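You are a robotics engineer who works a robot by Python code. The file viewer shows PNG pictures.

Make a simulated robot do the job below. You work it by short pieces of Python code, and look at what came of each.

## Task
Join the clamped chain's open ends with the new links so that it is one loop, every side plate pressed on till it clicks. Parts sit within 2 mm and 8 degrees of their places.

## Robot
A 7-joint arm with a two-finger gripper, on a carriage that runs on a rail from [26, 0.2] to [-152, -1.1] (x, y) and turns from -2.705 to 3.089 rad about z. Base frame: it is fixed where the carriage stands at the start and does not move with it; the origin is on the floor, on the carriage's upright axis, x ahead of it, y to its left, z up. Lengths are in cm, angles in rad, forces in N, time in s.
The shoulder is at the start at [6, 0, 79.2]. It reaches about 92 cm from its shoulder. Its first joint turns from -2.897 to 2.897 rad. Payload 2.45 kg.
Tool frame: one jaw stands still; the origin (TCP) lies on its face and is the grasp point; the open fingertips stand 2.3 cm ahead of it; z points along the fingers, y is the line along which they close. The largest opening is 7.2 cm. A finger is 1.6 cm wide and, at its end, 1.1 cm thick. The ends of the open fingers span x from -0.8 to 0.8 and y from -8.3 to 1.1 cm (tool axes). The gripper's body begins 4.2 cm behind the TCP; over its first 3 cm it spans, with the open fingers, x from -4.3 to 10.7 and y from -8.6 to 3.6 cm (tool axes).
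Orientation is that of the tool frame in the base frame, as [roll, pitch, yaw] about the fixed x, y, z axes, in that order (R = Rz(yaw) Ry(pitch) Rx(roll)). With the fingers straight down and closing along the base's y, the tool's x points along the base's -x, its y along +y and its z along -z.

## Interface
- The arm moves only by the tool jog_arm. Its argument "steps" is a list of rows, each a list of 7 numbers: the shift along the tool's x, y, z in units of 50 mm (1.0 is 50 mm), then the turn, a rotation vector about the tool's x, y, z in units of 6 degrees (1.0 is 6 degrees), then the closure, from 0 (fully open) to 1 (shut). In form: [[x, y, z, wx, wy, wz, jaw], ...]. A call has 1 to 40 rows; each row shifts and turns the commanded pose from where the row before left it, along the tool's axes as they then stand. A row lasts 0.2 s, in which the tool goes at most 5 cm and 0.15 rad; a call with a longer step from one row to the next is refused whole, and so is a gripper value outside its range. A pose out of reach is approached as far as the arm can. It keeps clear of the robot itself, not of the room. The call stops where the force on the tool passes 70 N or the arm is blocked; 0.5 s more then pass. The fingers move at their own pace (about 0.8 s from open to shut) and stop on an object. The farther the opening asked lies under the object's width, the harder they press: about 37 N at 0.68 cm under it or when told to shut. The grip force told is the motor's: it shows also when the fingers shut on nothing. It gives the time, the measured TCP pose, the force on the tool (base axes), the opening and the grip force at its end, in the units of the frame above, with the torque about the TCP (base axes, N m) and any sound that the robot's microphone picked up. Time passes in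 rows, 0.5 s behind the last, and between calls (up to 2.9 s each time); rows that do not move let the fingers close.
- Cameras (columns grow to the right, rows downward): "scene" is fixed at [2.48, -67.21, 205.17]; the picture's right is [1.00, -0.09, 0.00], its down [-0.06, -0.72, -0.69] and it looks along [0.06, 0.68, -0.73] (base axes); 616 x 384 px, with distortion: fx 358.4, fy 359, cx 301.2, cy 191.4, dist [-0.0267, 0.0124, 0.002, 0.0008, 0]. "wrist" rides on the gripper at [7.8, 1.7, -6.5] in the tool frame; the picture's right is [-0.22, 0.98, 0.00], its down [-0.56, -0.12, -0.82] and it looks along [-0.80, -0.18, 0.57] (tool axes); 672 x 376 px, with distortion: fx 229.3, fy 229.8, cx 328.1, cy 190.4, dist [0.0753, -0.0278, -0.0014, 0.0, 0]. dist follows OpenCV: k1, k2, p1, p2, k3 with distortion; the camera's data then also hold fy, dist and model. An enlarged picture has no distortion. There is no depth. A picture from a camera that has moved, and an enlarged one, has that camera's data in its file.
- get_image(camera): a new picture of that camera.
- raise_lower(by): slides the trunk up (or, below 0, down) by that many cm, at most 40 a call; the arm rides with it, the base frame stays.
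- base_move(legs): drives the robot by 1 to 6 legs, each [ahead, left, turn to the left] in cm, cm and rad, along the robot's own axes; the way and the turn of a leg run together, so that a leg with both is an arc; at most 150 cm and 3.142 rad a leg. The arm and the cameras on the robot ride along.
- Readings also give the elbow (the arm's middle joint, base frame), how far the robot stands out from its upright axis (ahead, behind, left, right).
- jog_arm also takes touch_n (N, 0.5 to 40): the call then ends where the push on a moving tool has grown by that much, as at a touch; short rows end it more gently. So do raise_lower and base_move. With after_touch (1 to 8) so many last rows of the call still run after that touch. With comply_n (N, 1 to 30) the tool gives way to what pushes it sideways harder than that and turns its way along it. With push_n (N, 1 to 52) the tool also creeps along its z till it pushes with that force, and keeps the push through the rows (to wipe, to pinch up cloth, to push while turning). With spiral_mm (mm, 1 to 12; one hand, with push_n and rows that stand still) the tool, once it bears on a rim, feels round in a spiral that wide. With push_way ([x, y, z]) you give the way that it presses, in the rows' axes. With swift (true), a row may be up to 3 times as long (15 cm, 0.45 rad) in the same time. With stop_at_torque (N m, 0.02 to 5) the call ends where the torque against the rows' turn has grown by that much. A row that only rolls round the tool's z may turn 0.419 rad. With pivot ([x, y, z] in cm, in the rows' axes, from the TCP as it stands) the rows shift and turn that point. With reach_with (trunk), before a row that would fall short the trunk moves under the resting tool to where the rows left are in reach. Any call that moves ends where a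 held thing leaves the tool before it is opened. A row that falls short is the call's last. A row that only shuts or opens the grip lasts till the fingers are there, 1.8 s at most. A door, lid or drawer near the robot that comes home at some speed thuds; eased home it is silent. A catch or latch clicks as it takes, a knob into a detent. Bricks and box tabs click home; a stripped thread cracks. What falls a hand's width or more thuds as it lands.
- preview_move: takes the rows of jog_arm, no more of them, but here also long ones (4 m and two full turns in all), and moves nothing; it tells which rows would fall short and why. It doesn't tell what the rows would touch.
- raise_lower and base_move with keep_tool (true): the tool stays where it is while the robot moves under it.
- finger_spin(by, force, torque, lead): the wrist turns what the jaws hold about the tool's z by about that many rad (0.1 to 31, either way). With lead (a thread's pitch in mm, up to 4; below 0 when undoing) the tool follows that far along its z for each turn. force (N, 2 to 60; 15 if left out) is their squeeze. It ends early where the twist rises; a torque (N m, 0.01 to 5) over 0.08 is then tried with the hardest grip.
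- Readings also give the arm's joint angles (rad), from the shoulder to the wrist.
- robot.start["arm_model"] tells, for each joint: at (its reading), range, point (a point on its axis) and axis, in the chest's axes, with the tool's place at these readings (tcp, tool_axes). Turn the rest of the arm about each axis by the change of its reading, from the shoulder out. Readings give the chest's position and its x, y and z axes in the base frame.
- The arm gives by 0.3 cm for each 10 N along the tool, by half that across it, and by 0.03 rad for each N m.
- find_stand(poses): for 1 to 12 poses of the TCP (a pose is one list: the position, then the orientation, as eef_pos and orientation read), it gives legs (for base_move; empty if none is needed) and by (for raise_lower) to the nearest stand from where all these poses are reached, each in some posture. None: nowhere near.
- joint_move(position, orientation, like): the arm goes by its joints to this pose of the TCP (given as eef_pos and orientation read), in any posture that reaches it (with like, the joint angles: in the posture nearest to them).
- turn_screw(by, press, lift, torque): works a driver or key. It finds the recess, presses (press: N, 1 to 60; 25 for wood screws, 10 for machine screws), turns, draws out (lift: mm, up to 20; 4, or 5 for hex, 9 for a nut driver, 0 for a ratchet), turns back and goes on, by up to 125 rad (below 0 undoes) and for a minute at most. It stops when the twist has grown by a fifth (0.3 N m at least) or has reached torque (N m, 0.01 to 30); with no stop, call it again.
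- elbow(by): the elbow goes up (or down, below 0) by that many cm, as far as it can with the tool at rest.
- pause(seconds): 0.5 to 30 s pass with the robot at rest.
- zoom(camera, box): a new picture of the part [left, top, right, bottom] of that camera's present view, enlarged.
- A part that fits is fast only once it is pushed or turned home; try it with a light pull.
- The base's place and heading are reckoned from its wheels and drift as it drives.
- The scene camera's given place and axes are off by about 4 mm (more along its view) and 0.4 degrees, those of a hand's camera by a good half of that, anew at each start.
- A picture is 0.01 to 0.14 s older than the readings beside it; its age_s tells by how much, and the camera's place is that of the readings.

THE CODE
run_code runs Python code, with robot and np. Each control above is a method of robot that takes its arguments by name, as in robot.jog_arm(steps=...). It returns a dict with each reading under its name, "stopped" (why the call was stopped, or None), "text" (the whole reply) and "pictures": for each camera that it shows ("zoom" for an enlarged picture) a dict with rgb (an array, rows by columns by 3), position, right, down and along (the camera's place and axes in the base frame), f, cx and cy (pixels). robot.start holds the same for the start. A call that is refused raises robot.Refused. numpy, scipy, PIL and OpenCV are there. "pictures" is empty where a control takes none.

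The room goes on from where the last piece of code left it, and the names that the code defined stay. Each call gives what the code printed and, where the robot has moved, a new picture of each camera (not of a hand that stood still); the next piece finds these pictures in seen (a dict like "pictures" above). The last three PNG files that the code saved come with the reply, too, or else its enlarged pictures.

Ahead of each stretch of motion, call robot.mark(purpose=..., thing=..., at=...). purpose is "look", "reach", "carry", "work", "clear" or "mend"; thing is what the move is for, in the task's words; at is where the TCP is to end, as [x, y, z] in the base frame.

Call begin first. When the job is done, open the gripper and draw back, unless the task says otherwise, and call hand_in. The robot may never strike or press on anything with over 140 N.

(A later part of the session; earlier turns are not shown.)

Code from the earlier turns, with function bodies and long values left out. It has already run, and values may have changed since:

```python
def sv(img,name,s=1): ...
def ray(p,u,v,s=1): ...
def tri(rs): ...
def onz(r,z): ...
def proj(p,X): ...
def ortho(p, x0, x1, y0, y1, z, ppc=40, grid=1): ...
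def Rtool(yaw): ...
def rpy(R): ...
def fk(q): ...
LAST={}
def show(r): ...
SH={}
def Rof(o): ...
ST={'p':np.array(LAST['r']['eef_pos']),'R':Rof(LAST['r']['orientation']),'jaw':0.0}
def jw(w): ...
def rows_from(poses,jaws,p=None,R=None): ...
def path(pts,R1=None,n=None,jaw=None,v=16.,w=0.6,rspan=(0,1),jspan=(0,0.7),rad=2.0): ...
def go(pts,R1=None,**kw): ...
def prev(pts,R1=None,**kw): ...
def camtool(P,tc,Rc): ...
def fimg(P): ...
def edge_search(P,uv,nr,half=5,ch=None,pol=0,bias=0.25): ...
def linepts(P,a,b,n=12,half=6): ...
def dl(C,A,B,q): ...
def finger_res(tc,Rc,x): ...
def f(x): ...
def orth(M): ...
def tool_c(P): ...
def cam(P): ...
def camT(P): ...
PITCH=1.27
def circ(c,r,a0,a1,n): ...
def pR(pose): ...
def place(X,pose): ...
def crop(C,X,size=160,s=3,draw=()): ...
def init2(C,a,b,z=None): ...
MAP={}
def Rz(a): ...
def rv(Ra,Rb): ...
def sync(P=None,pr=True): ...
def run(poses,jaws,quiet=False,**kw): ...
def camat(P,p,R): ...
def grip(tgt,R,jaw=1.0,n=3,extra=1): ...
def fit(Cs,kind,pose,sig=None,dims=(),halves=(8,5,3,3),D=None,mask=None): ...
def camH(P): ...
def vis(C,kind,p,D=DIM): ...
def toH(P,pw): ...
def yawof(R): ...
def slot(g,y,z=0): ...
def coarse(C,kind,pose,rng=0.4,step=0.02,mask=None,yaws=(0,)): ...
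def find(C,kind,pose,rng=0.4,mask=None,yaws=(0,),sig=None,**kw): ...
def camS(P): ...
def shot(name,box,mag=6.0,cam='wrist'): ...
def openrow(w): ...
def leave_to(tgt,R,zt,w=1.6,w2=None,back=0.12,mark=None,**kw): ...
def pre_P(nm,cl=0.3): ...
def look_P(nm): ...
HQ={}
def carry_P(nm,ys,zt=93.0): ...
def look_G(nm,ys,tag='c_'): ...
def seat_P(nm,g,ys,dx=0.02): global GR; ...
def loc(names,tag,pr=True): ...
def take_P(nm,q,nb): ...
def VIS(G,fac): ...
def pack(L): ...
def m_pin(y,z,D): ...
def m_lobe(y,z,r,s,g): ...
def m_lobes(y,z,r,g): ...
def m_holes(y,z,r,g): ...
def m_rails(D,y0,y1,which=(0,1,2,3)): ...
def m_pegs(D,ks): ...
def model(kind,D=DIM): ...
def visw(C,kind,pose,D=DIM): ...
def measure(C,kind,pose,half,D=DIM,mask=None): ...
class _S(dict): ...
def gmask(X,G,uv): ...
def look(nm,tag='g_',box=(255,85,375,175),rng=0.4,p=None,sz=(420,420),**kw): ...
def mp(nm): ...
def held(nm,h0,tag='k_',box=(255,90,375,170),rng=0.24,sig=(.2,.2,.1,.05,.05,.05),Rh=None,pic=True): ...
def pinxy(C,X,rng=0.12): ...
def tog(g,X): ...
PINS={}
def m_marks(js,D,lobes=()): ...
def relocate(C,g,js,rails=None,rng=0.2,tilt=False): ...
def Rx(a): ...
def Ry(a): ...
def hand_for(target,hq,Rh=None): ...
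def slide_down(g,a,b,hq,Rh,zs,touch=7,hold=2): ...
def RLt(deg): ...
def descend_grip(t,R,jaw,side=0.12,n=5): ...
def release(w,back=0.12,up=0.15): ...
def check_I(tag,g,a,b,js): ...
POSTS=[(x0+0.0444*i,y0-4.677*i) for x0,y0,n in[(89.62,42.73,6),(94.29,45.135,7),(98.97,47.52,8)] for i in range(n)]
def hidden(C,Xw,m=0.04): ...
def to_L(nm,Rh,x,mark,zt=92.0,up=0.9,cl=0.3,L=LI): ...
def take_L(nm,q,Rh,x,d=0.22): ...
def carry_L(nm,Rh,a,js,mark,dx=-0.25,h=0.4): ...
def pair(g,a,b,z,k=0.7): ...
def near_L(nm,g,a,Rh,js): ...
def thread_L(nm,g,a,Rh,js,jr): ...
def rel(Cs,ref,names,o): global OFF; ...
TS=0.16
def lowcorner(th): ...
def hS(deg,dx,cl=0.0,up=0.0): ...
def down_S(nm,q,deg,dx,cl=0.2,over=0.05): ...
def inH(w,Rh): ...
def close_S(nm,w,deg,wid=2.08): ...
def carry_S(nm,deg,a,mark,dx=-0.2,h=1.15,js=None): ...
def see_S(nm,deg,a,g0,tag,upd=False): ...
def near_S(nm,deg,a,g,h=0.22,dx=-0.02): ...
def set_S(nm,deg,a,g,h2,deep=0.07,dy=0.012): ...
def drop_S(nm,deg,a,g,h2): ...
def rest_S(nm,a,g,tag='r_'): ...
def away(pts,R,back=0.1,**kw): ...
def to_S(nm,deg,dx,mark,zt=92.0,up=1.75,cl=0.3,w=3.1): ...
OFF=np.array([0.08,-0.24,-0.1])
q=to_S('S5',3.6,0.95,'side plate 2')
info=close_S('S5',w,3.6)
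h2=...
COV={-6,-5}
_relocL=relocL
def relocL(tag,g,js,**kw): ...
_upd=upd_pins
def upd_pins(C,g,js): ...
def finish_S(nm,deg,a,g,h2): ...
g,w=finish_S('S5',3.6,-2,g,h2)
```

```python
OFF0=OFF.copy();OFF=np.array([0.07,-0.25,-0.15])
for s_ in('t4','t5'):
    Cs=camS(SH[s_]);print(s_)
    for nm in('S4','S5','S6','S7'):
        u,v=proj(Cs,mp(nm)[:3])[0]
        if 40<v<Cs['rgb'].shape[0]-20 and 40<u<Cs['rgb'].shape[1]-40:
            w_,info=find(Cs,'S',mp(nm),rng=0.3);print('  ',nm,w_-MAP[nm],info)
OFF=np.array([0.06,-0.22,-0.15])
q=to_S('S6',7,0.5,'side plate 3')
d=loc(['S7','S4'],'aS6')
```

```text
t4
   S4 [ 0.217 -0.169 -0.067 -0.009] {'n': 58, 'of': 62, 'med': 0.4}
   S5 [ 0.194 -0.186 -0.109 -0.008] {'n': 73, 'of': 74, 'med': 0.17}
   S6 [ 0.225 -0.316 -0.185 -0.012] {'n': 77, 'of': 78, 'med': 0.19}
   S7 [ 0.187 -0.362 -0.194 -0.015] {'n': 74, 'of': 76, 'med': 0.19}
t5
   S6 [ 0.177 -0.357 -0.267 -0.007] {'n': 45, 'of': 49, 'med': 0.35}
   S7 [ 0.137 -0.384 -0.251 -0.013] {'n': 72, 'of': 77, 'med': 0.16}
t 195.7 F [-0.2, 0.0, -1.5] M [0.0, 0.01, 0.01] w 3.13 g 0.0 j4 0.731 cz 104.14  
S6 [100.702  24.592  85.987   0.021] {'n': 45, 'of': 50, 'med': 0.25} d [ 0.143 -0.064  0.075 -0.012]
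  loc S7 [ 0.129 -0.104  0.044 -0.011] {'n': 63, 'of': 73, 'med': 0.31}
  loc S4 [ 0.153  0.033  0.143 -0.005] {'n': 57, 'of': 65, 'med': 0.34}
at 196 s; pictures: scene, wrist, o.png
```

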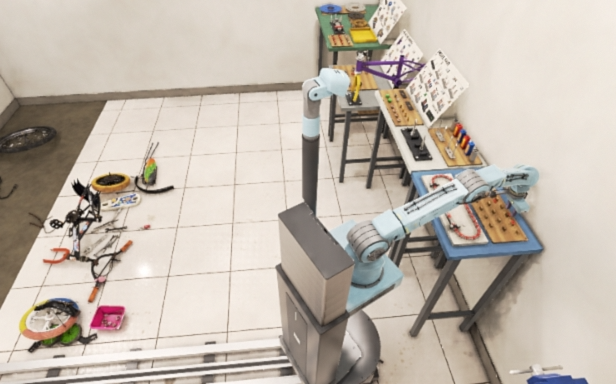

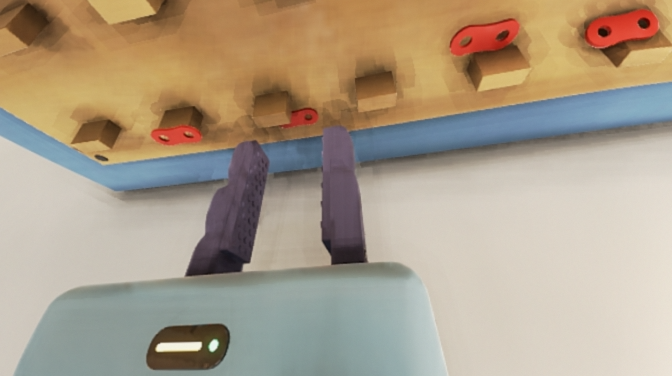

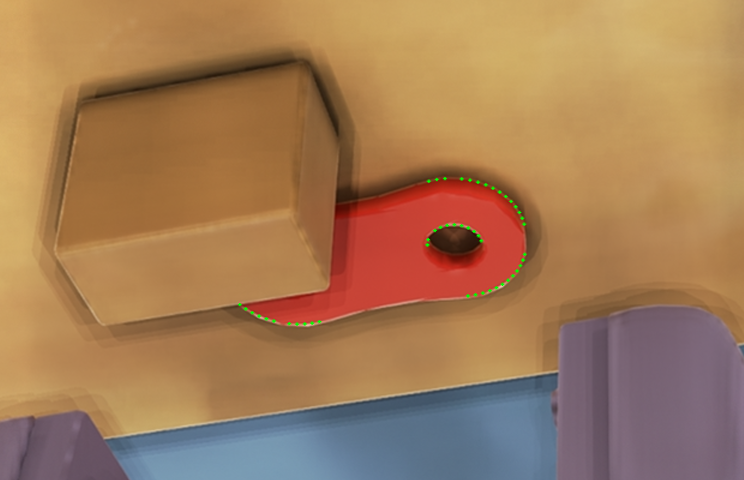

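```python
OFF=OFF+np.array([0.14,-0.05,0.08]);d0=loc(['S7'],'aS6',False)
t,R=hand_for(q,hS(7,0.5,0.22),RLt(7));t=t-[0,0,0.05]
poses,jaws=path([t+[0,0,0.7],t],R,n=6,rad=0.3,rspan=(0,0.6));poses+=[poses[-1]]*3;jaws+=[jaws[-1]]*3
r=run(poses,jaws);d1=loc(['S7'],'bS6')
w=q.copy();w[:3]+=d1-d0;print('plate in hand',inH(w,RLt(7)),'planned',hS(7,0.5,0.22))
P=shot('e_S6',[235,95,352,170]);C=camS(P);sv(crop(C,w[:3],(560,360),1.3,[(place(model('S')[0],w),(0,255,0))]),'o.png')
```

```text
t 197.6 F [0.1, 0.4, -0.4] M [0.02, 0.01, -0.01] w 3.13 g 0.1 j4 0.717 cz 104.14  ['mean force: [0.48, -0.13, -0.29]']
  loc S7 [-0.138 -0.078 -0.087 -0.012] {'n': 66, 'of': 73, 'med': 0.33}
plate in hand [-0.138 -1.324 -2.225  0.   ] planned [-0.014 -1.299 -2.22   0.   ]
at 198 s; pictures: scene, wrist, o.png
```

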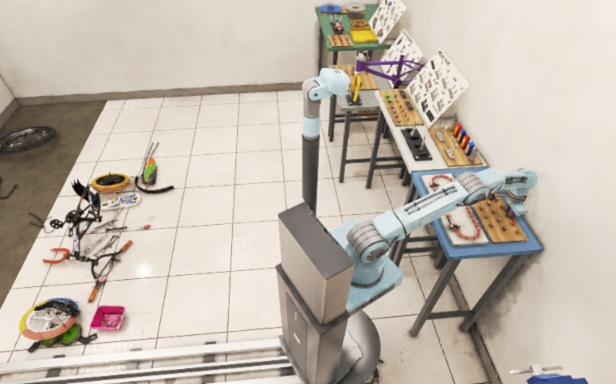

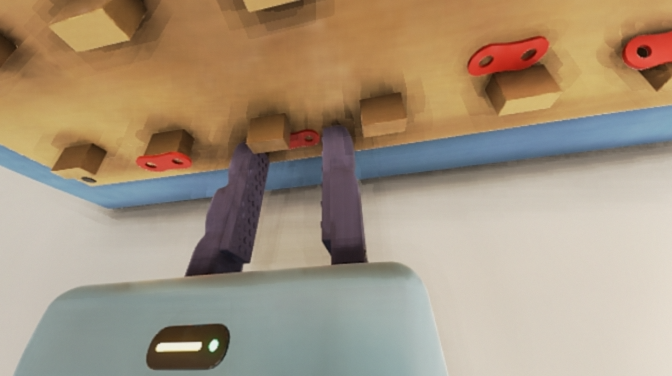

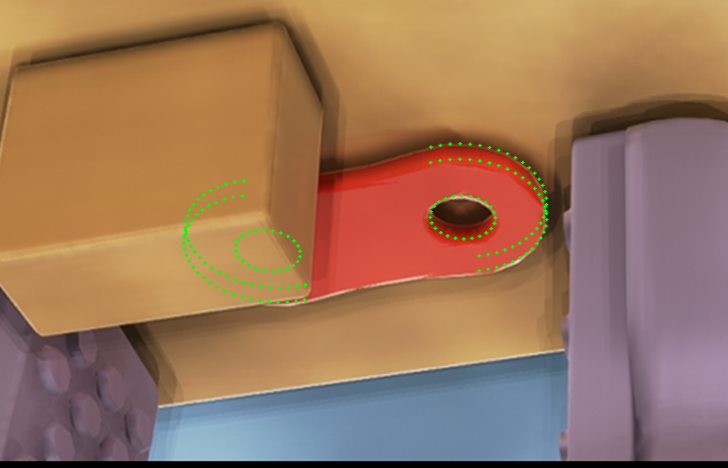

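```python
t=ST['p']+[-0.1,0,-0.07]
r=run([(t+[0,0,0.07],ST['R'])]+[(t,ST['R'])]*4,[ST['jaw']]*5)
def meanF(r):
    for l in r['text'].split('\n'):
        if l.startswith('mean force'): return np.array(eval(l.split(':')[1]))
    return np.array(r['wrist_force'])
d2=loc(['S7'],'cS6');w=q.copy();w[:3]+=d2-d0;print('plate in hand',inH(w,RLt(7)))
if meanF(r)[2]>0.8:
    w[2]=ST['p'][2]-2.225;info=close_S('S6',w,7)
```

```text
t 198.7 F [0.0, 0.4, 1.0] M [0.0, 0.01, 0.01] w 3.13 g 0.1 j4 0.728 cz 104.14  ['mean force: [0.44, -0.24, 1.35]']
  loc S7 [-0.142 -0.085 -0.118 -0.011] {'n': 69, 'of': 78, 'med': 0.29}
plate in hand [-0.043 -1.333 -2.187  0.   ]
t 199.3 F [1.2, -0.3, 2.4] M [0.01, -0.02, -0.03] w 2.23 g 7.1 j4 0.728 cz 104.14  ['mean force: [0.38, -0.02, 2.16]']
held [ 0.017 -1.097 -2.226 -0.012  0.005 -0.01 ] {'n': 27, 'of': 31, 'med': 0.27}
at 199 s; pictures: scene, wrist, o.png
```

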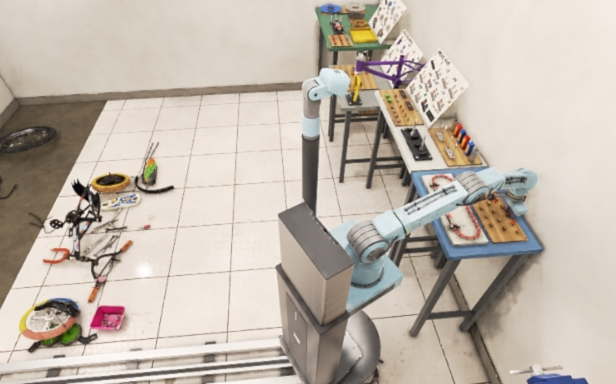

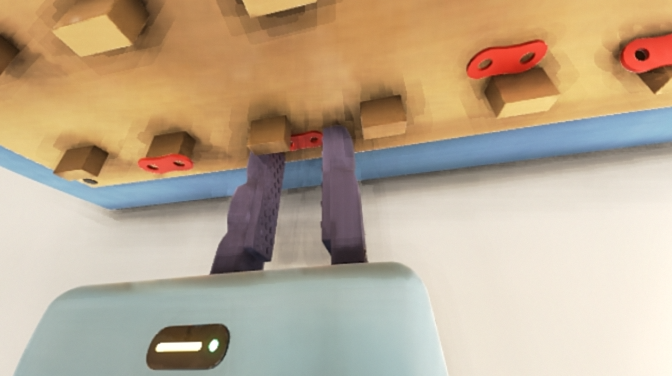

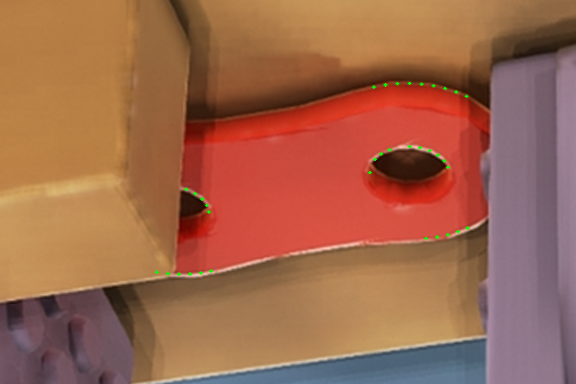

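```python
HQ['S6']=np.array([0.0,-1.095,-2.21,-0.012])
g,h2=carry_S('S6',7,2,'side plate 3',dx=0.15)
print('free depth',fit(camat(SH['c_hS6'],np.zeros(3),RLt(7)),'S',h2,sig=(.2,.2,.2,.1,.003,.02),halves=(3,3)))
print('S5 free depth',fit(camat(SH['c_hS5'],np.zeros(3),RLt(3.6)),'S',np.r_[HQ['S5'],0,0],sig=(.2,.2,.2,.1,.003,.02),halves=(3,3)))
C=camS(SH['c_S6']);upd_pins(C,g,[7,8]);HQ['S6']=h2[:4]
g,h2=near_S('S6',7,2,g)
```

```text
t 203.3 F [0.0, -0.5, 0.0] M [-0.02, 0.0, -0.02] w 2.23 g 7.8 j4 1.806 cz 104.15  
groove [73.332 30.798 86.715 -0.   ] {'n': 119, 'of': 165, 'med': 0.37} [ 0.052  0.038 -0.085 -0.004]
  pin 0 [ 0.031 -0.054 -0.   ] 13
  pin 2 [ 0.005 -0.047 -0.   ] 16
  pin 3 [ 0.006 -0.043 -0.   ] 15
  pin 4 [ 0.016  0.002 -0.   ] 16
  pin 5 [ 0.055  0.005 -0.   ] 16
  pin 6 [ 0.022  0.009 -0.   ] 14
held [ 0.006 -1.083 -2.211 -0.009  0.004 -0.01 ] {'n': 55, 'of': 58, 'med': 0.19}
to the pin tips [ 0.069  0.024 -1.234] [ 0.     0.    -0.007]
free depth (array([ 0.017, -1.088, -2.22 , -0.009,  0.003, -0.013]), {'n': 60, 'of': 65, 'med': 0.22})
S5 free depth (array([ 0.371, -1.096, -2.17 ,  0.01 , -0.   , -0.01 ]), {'n': 51, 'of': 54, 'med': 0.25})
  pin 7 [ 0.022  0.014 -0.   ] 14
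  pin 8 [ 0.021  0.022 -0.   ] 16
t 204.3 F [-0.4, 1.2, -0.1] M [-0.01, 0.0, 0.04] w 2.23 g 7.6 j4 1.81 cz 104.14  
groove [73.325 30.843 86.694  0.002] {'n': 68, 'of': 88, 'med': 0.26} [-0.007  0.045 -0.021  0.003]
held [ 0.007 -1.086 -2.212 -0.007  0.006 -0.011] {'n': 57, 'of': 62, 'med': 0.28}
to the pin tips [ 0.001  0.047 -0.24 ] [-0.  0.  0.]
at 204 s; pictures: scene, wrist, chk.png
```

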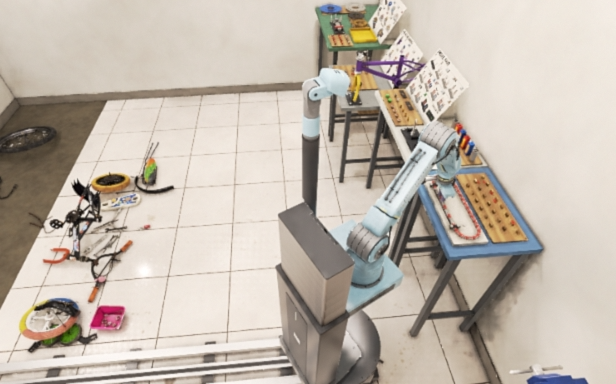

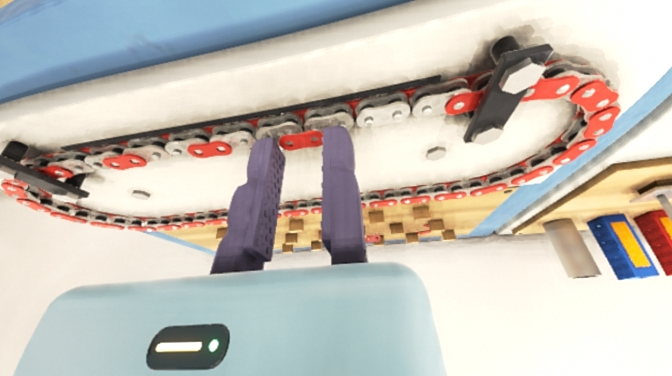

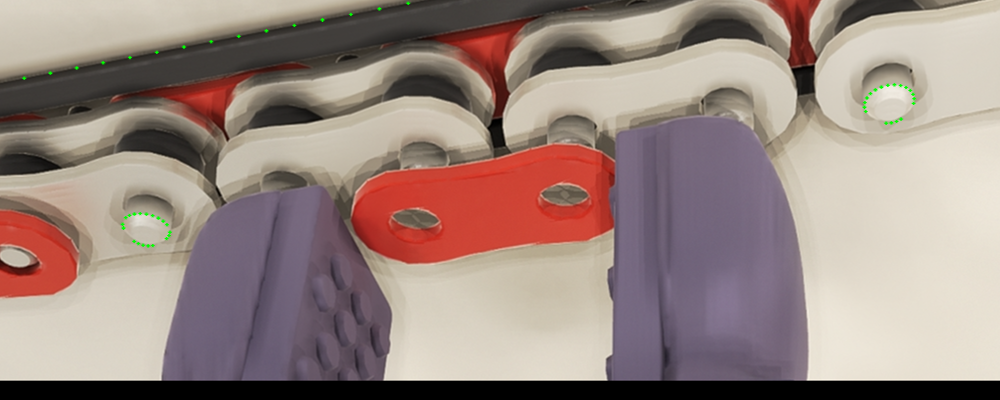

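```python
g,w=finish_S('S6',7,2,g,h2)
```

```text
t 205.6 F [0.0, 0.6, 2.8] M [-0.01, -0.02, 0.02] w 2.23 g 7.9 j4 1.805 cz 104.15  ['mean force: [0.32, -0.07, 2.03]']
groove [73.305 30.761 86.68   0.002] {'n': 69, 'of': 91, 'med': 0.27} [-0.02  -0.081 -0.014  0.   ]
held [ 0.008 -1.085 -2.214 -0.009  0.003 -0.011] {'n': 54, 'of': 57, 'med': 0.28}
to the pin tips [-0.025 -0.094  0.058] [ 0.    -0.     0.002]
at 206 s; pictures: scene, wrist, chk.png, o.png
```

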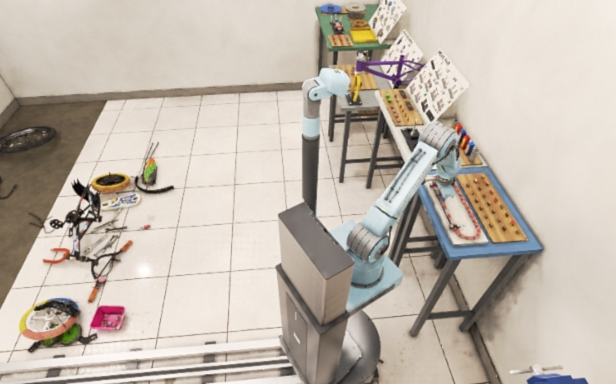

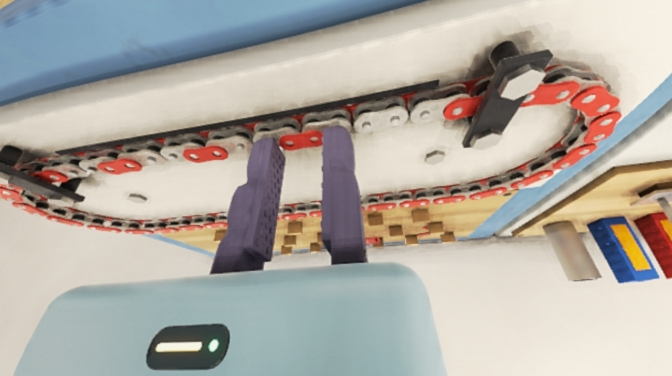

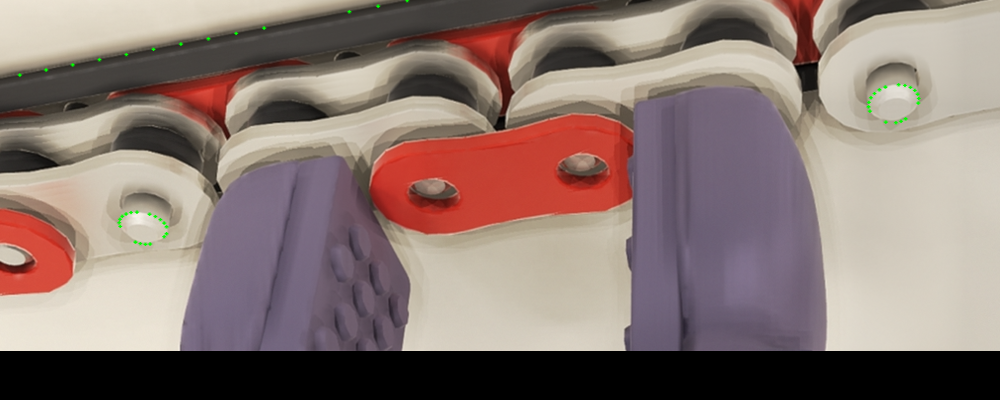

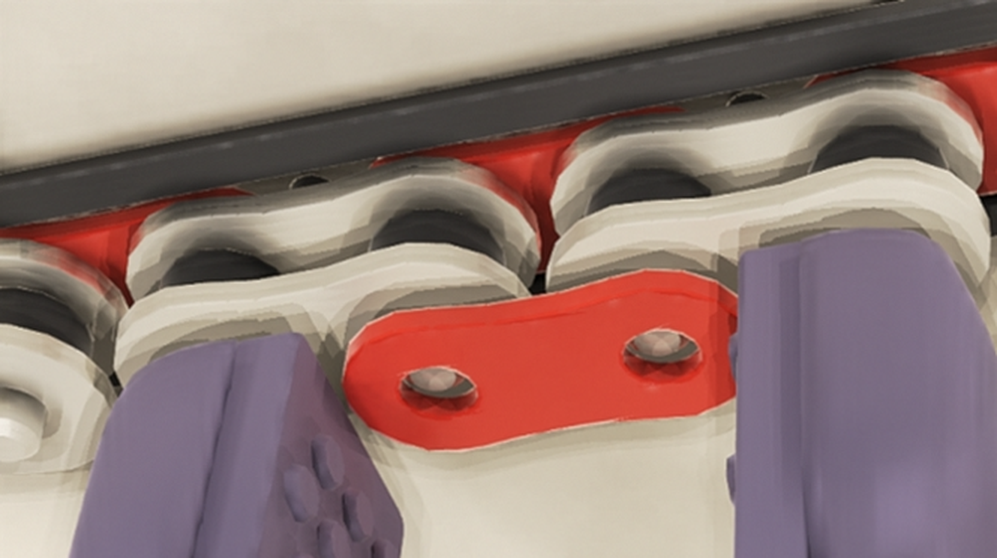

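```python
robot.mark(purpose='clear',thing='side plate 3',at=(ST['p']+[0,0.1,0.2]).tolist())
run([(ST['p'],ST['R'])],[jw(2.7)]);g,w=rest_S('S6',2,g);COV.update({2,3})
```

```text
t 206.2 F [-0.2, 0.2, 2.2] M [-0.02, -0.01, -0.01] w 2.71 g 0.0 j4 1.805 cz 104.15  ['mean force: [0.47, 0.35, 2.34]']
groove [73.328 30.738 86.674  0.001] {'n': 51, 'of': 78, 'med': 0.41} [ 0.023 -0.023 -0.006 -0.001]
plate: off [-0.048  0.078 -0.006] top 1.27444294259017 tilt [0.002 0.    0.001] {'n': 53, 'of': 61, 'med': 0.32}
at 206 s; pictures: scene, wrist, o.png
```

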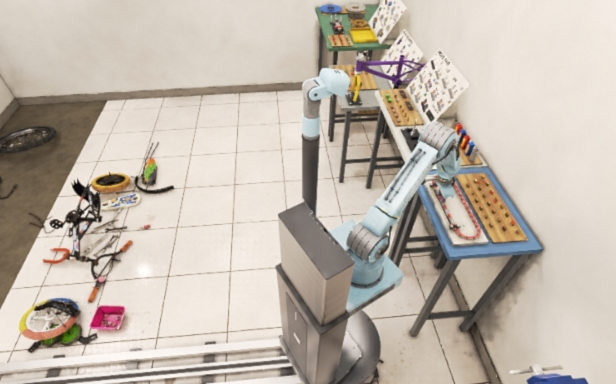

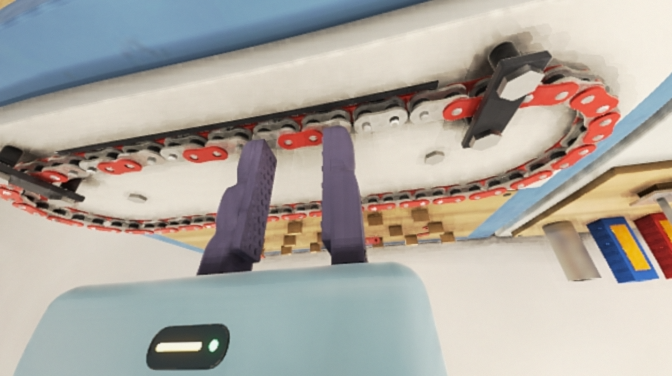

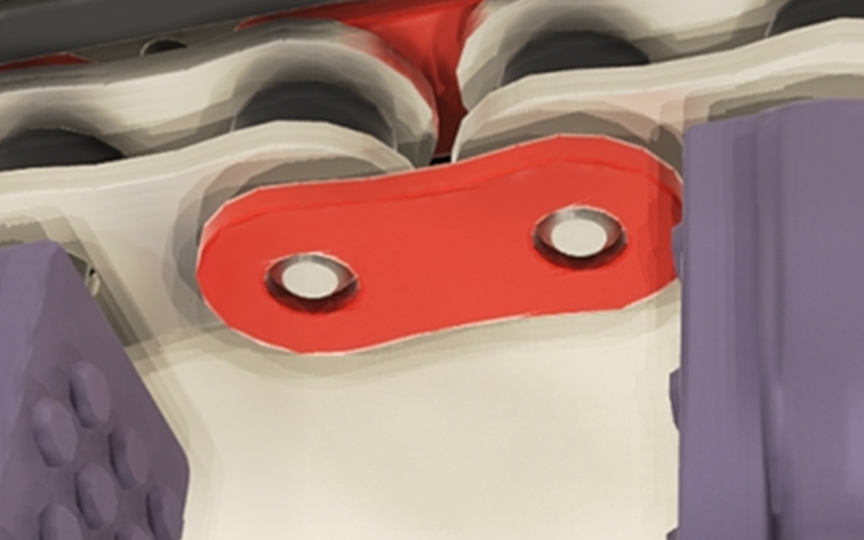

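```python
OFF=np.array([0.15,-0.2,-0.05])
p=mp('S4');t,R=hand_for(p,hS(3.6,1.05,0.48,1.75),RLt(3.6))
print(prev([np.r_[ST['p'][:2],92],np.r_[t[:2],92],t,t-[0,0,1.8]],R))
q=to_S('S4',3.6,1.05,'side plate 4',cl=0.48,w=3.25,zt=91.8)
C=camS(SH['g_S4'])
def postbox(i,o): 
    x,y=POSTS[i];c=np.array([x,y,0])+o
    return np.array([c+[sx*.335+0.0095*-sy*.78,sy*.78,z] for sx in(-1,1) for sy in(-1,1) for z in(85.84,87.25)])
o=q[:3]-MAP['S4'][:3]
sv(crop(C,q[:3]+[0.4,0.4,0.4],(640,440),1.3,[vis(C,'S',q),(postbox(16,o),(0,0,255))]),'o.png')
```

```text
every row is in reach
t 209.7 F [0.2, 0.3, -0.8] M [0.0, -0.03, 0.01] w 3.26 g 0.1 j4 0.485 cz 104.18  
S4 [98.451 32.588 85.733 -0.061] {'n': 66, 'of': 68, 'med': 0.22} d [ 0.091 -0.007 -0.216 -0.007]
at 210 s; pictures: scene, wrist, o.png
```

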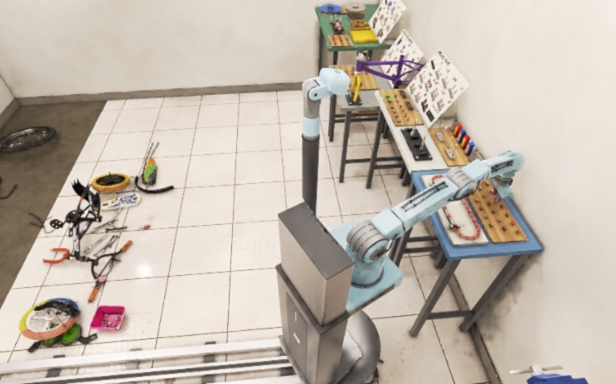

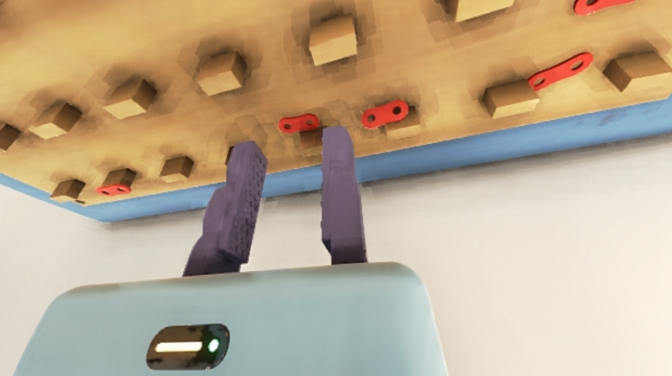

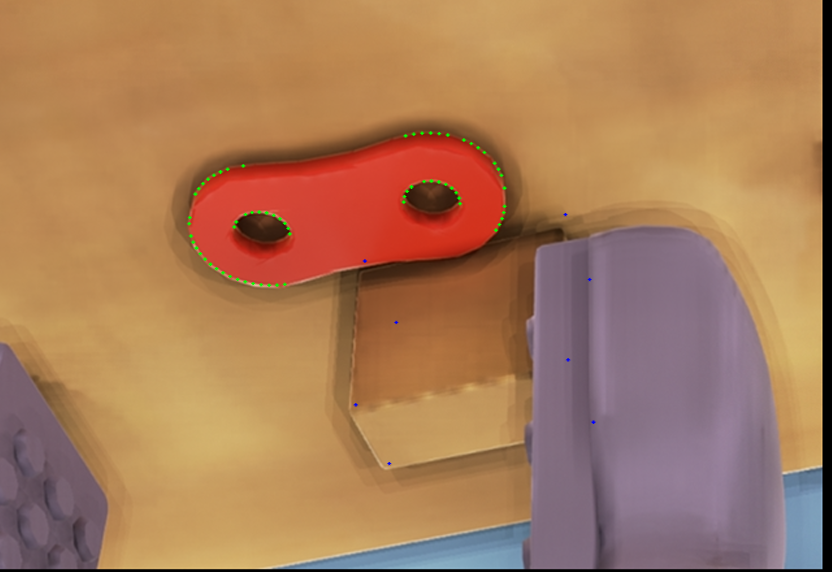

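```python
OFF=o.copy();P=shot('t_S4',[355,40,600,150])
w,r=down_S('S4',q,3.6,1.1,cl=0.55,over=0.04)
```

```text
t 211.6 F [-1.6, 0.0, 2.5] M [0.01, 0.03, 0.0] w 3.26 g 0.1 j4 0.485 cz 104.18  ['mean force: [-1.12, -0.4, 2.74]']
S4 [98.405 32.649 85.673 -0.073] {'n': 69, 'of': 74, 'med': 0.32} d [-0.047  0.061 -0.06  -0.012]
plate in hand [ 0.396 -1.571 -2.206 -0.012] planned [ 0.446 -1.629 -2.186  0.   ]
at 212 s; pictures: scene, wrist, o.png
```

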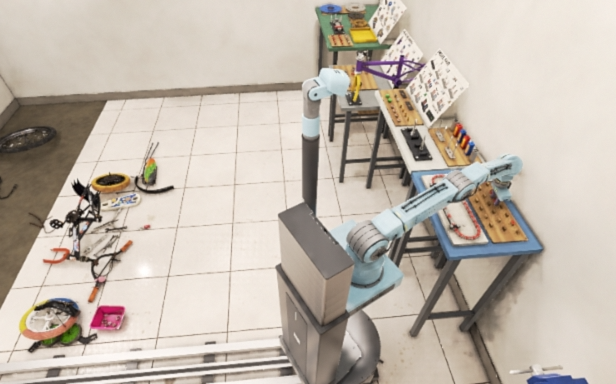

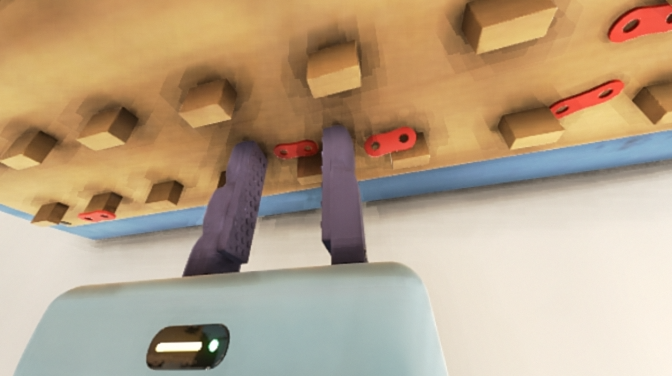

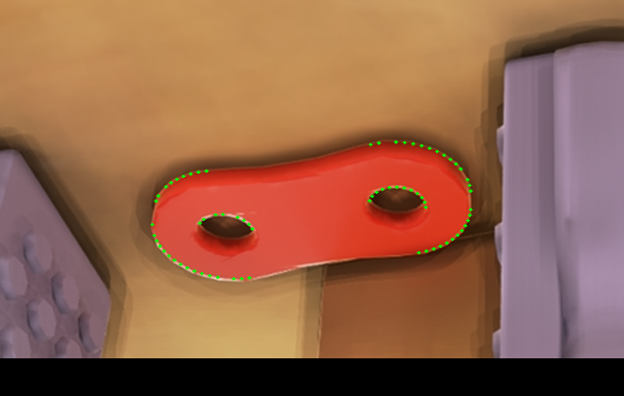

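```python
w[2]=ST['p'][2]-2.19;info=close_S('S4',w,3.6)
```

```text
t 212.2 F [-0.8, -0.7, 3.5] M [0.0, 0.03, -0.03] w 2.26 g 7.2 j4 0.489 cz 104.18  ['mean force: [-0.09, -0.38, 3.34]']
held [ 0.402 -1.114 -2.191  0.007  0.003 -0.005] {'n': 51, 'of': 52, 'med': 0.25}
at 212 s; pictures: scene, wrist, o.png
```

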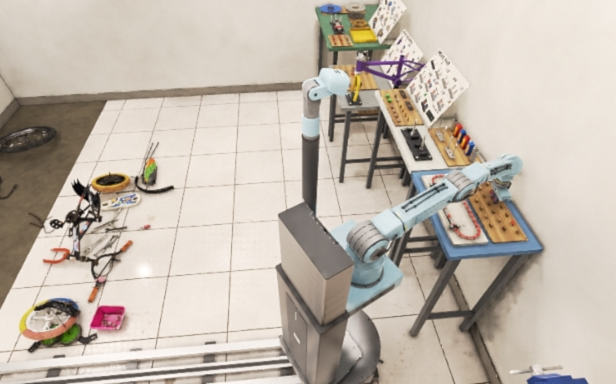

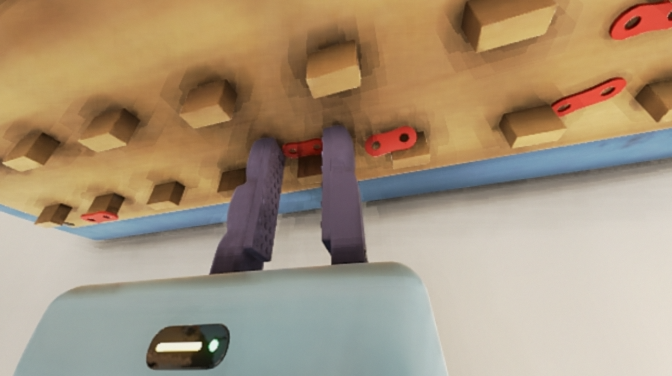

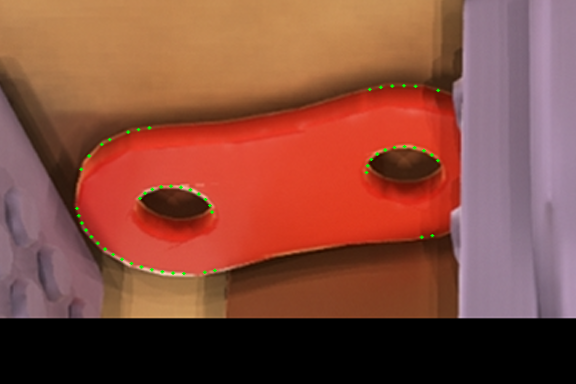

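```python
GR=np.array([73.31,30.78,86.72,0.001]);nm,deg,a='S4',3.6,6
PINS[5]=np.array([0.04,5.5*PITCH+0.02,1.12])
pt,Rt=hand_for(pair(GR,a,a+1,1.21+1.15+TS,1.0),HQ[nm],RLt(deg))
robot.mark(purpose='carry',thing='side plate 4',at=(pt-[0,0,1.15]).tolist())
go([ST['p']+[-0.25,0,0.35],ST['p']+[-0.6,0,3.4],pt+[0,0,1.0],pt],Rt,rad=1.2,rspan=(0.2,0.85))
PINS[10]=np.array([0.02,10.5*PITCH+0.03,1.12]);PINS[11]=np.array([0.02,11.5*PITCH+0.03,1.12])
g,h2=see_S(nm,deg,a,GR,'c_',upd=True)
C=camS(SH['c_S4']);upd_pins(C,g,[0,1,10,11]);HQ[nm]=h2[:4]
```

```text
t 215.9 F [-0.3, -0.3, -0.2] M [-0.01, 0.0, 0.0] w 2.26 g 7.4 j4 1.644 cz 104.17  
groove [73.313 30.684 86.679 -0.003] {'n': 64, 'of': 73, 'med': 0.31} [ 0.003 -0.096 -0.041 -0.004]
  pin 6 [ 0.02   0.004 -0.   ] 15
  pin 7 [ 0.021  0.014 -0.   ] 17
  pin 8 [ 0.022  0.025 -0.   ] 13
held [ 0.404 -1.09  -2.191  0.012  0.003 -0.011] {'n': 57, 'of': 59, 'med': 0.32}
to the pin tips [ 0.045 -0.12  -1.19 ] [-0.    -0.    -0.009]
  pin 1 [ 0.042 -0.089 -0.   ] 16
  pin 10 [0.021 0.057 0.   ] 16
  pin 11 [ 0.188  0.064 -0.   ] 15
at 216 s; pictures: scene, wrist, chk.png
```

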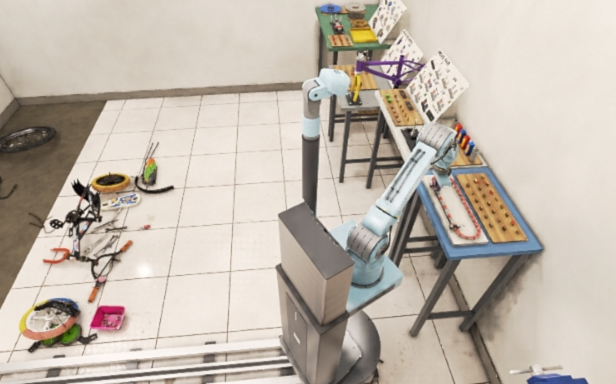

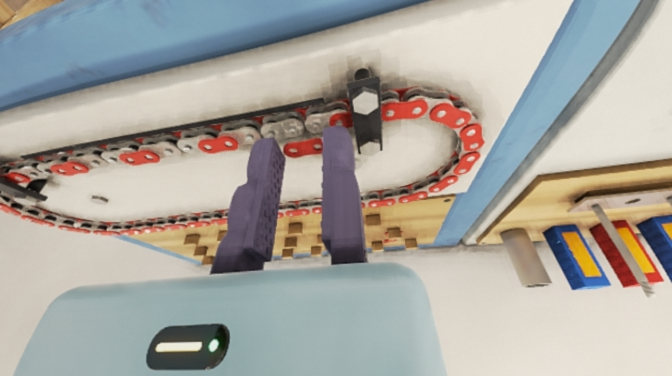

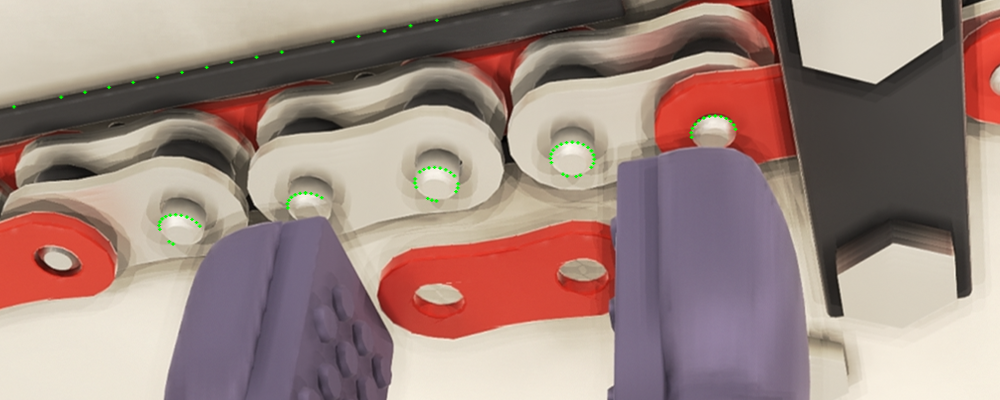

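```python
for j in(4,):
    X,info=pinxy(C,place(PINS[j][None],g)[0]);print(j,tog(g,X)-[0,(j+.5)*PITCH,1.12],info);PINS[j]=tog(g,X)
def see_S(nm,deg,a,g0,tag,upd=False):
    Rh=RLt(deg);js=[j for j in range(a-5,a+7) if j in PINS and (upd or j not in(a-1,a,a+1,a+2))]
    g,C,P=relocL(tag+nm,g0,js,rng=0.3,box=(175,65,470,170))
    if upd: upd_pins(C,g,[j for j in range(a-3,a+5)])
    P2=shot(tag+'h'+nm,[240,100,352,162.6]);Ch=camat(P2,np.zeros(3),Rh)
    h2,info=find(Ch,'S',np.r_[HQ[nm],0,0],rng=0.1,sig=(.2,.2,.01,.1,.02,.05));print('held',h2,info)
    pt,Rt=hand_for(pair(g,a,a+1,1.21+TS,1.0),h2[:4],Rh);print('to the pin tips',pt-ST['p'],rv(Rt,ST['R']))
    sv(crop(C,slot(g,(a+1)*PITCH,1.5)[:3],(1000,400),1.0,[vis(C,'M',g)]),'chk.png');return g,h2
g,h2=near_S('S4',3.6,6,g)
```

```text
4 [ 0.017  0.008 -0.   ] {'n': 12, 'of': 14, 'med': 0.18}
t 217.2 F [-0.2, 0.3, 0.3] M [0.03, -0.02, 0.0] w 2.26 g 7.5 j4 1.653 cz 104.17  
groove [73.382 30.714 86.713 -0.004] {'n': 51, 'of': 60, 'med': 0.19} [ 0.069  0.031  0.034 -0.001]
held [ 0.404 -1.09  -2.192  0.01   0.002 -0.008] {'n': 49, 'of': 51, 'med': 0.27}
to the pin tips [ 0.093  0.03  -0.186] [ 0.    -0.     0.001]
at 217 s; pictures: scene, wrist, chk.png
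```

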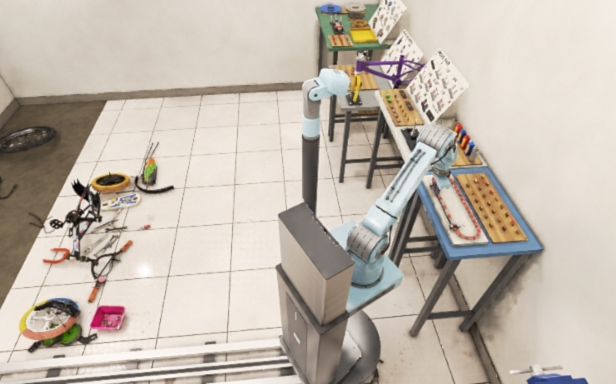

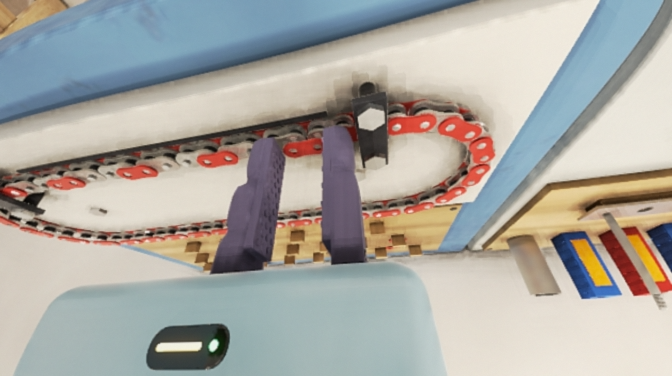

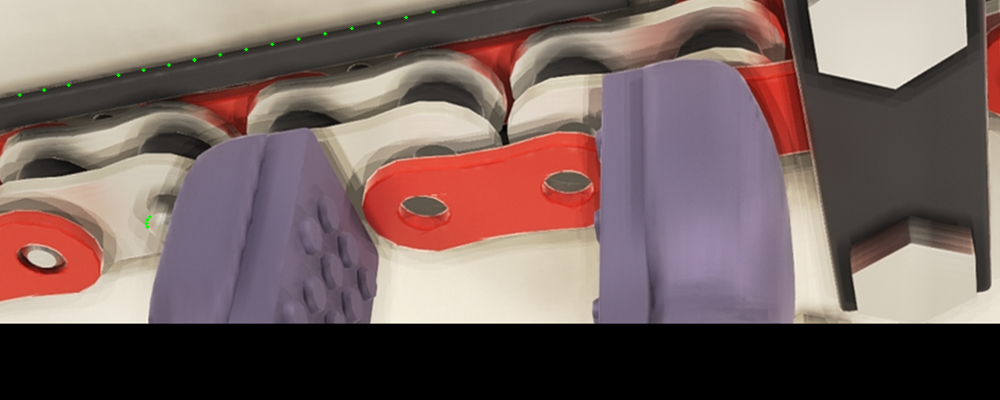

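```python
HQ['S4']=h2[:4];pt,Rt=hand_for(pair(g,6,7,1.21+TS,1.0),HQ['S4'],RLt(3.6));pt=pt+[-0.015,-0.005,0.07]
run([(pt+[0,0,0.06],Rt),(pt,Rt)],[ST['jaw']]*2);g,h2=see_S('S4',3.6,6,g,'d2_')
pt,Rt=hand_for(pair(g,6,7,1.21+TS,1.0),h2[:4],RLt(3.6));e=pt-ST['p']
if np.abs(e[:2]).max()<0.05:
    z0=min(0.0,-e[2]);poses=[(pt+[0,0.005,z],Rt) for z in(max(-e[2],0.0),-0.02,-0.07,-0.07,-0.07)]
    run(poses,[ST['jaw']]*5);g,h2=see_S('S4',3.6,6,g,'s_');sv(SH['s_hS4']['rgb'],'o.png',1.5)
```

```text
t 217.7 F [-1.8, -0.4, 0.0] M [0.03, 0.04, -0.02] w 2.26 g 7.2 j4 1.649 cz 104.16  
groove [73.423 30.719 86.622 -0.002] {'n': 49, 'of': 59, 'med': 0.19} [ 0.041  0.005 -0.091  0.002]
held [ 0.405 -1.089 -2.192  0.011  0.001 -0.005] {'n': 51, 'of': 54, 'med': 0.32}
to the pin tips [ 0.04   0.009 -0.16 ] [0.    0.    0.001]
t 218.8 F [-2.5, 0.7, 2.7] M [-0.03, 0.04, -0.04] w 2.26 g 7.0 j4 1.648 cz 104.17  ['mean force: [-2.44, 0.06, 2.95]']
groove [73.427 30.717 86.534 -0.001] {'n': 52, 'of': 60, 'med': 0.17} [ 0.004 -0.003 -0.088  0.002]
held [ 0.404 -1.089 -2.192  0.012  0.002 -0.009] {'n': 50, 'of': 52, 'med': 0.27}
to the pin tips [-0.009 -0.009 -0.018] [-0.    -0.     0.001]
at 219 s; pictures: scene, wrist, chk.png, o.png
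```

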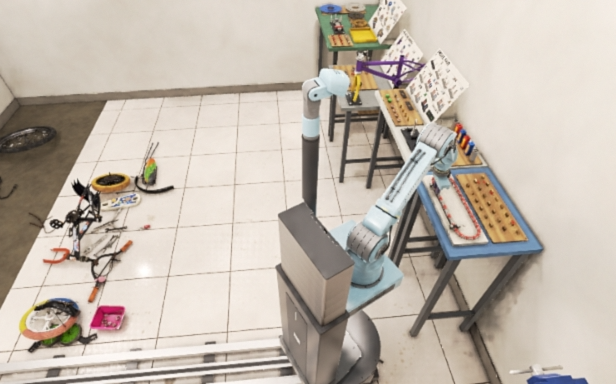

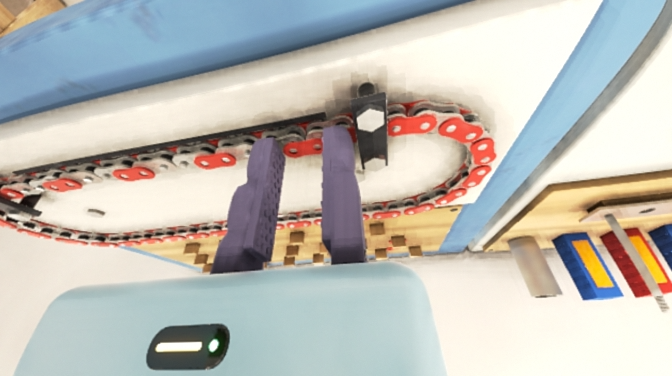

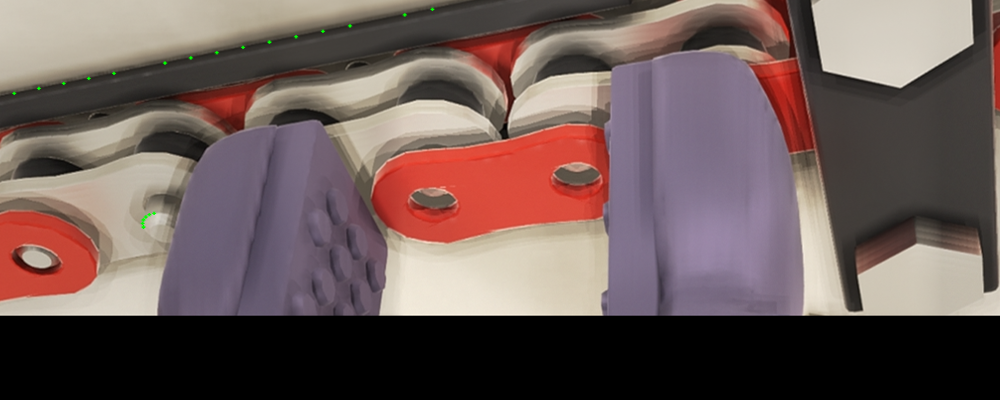

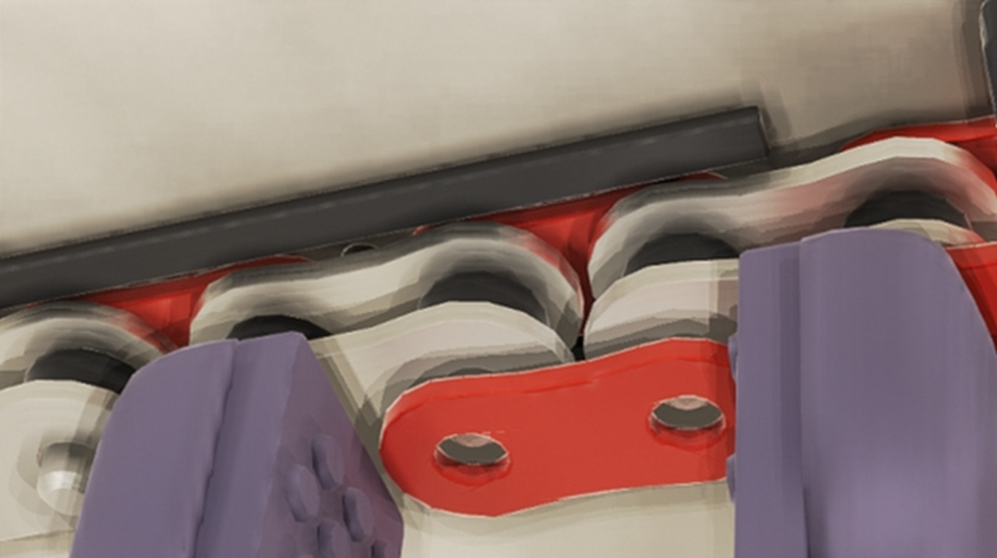

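```python
t=ST['p']+[-0.08,0,0.03]
r=run([(t+[0.02,0,0.03],ST['R'])]+[(t,ST['R'])]*4,[ST['jaw']]*5)
g,h2=see_S('S4',3.6,6,g,'s2_');sv(SH['s2_hS4']['rgb'],'o.png',1.5)
```

```text
t 219.9 F [-1.2, 0.3, 2.1] M [-0.02, 0.04, -0.01] w 2.26 g 7.4 j4 1.649 cz 104.16  ['mean force: [-2.3, 0.34, 1.5]']
groove [73.432 30.721 86.55  -0.002] {'n': 45, 'of': 51, 'med': 0.49} [ 0.005  0.004  0.016 -0.002]
held [ 0.404 -1.088 -2.192  0.01   0.001 -0.007] {'n': 48, 'of': 52, 'med': 0.33}
to the pin tips [ 0.091 -0.005 -0.032] [-0.    -0.     0.001]
at 220 s; pictures: scene, wrist, chk.png, o.png
```

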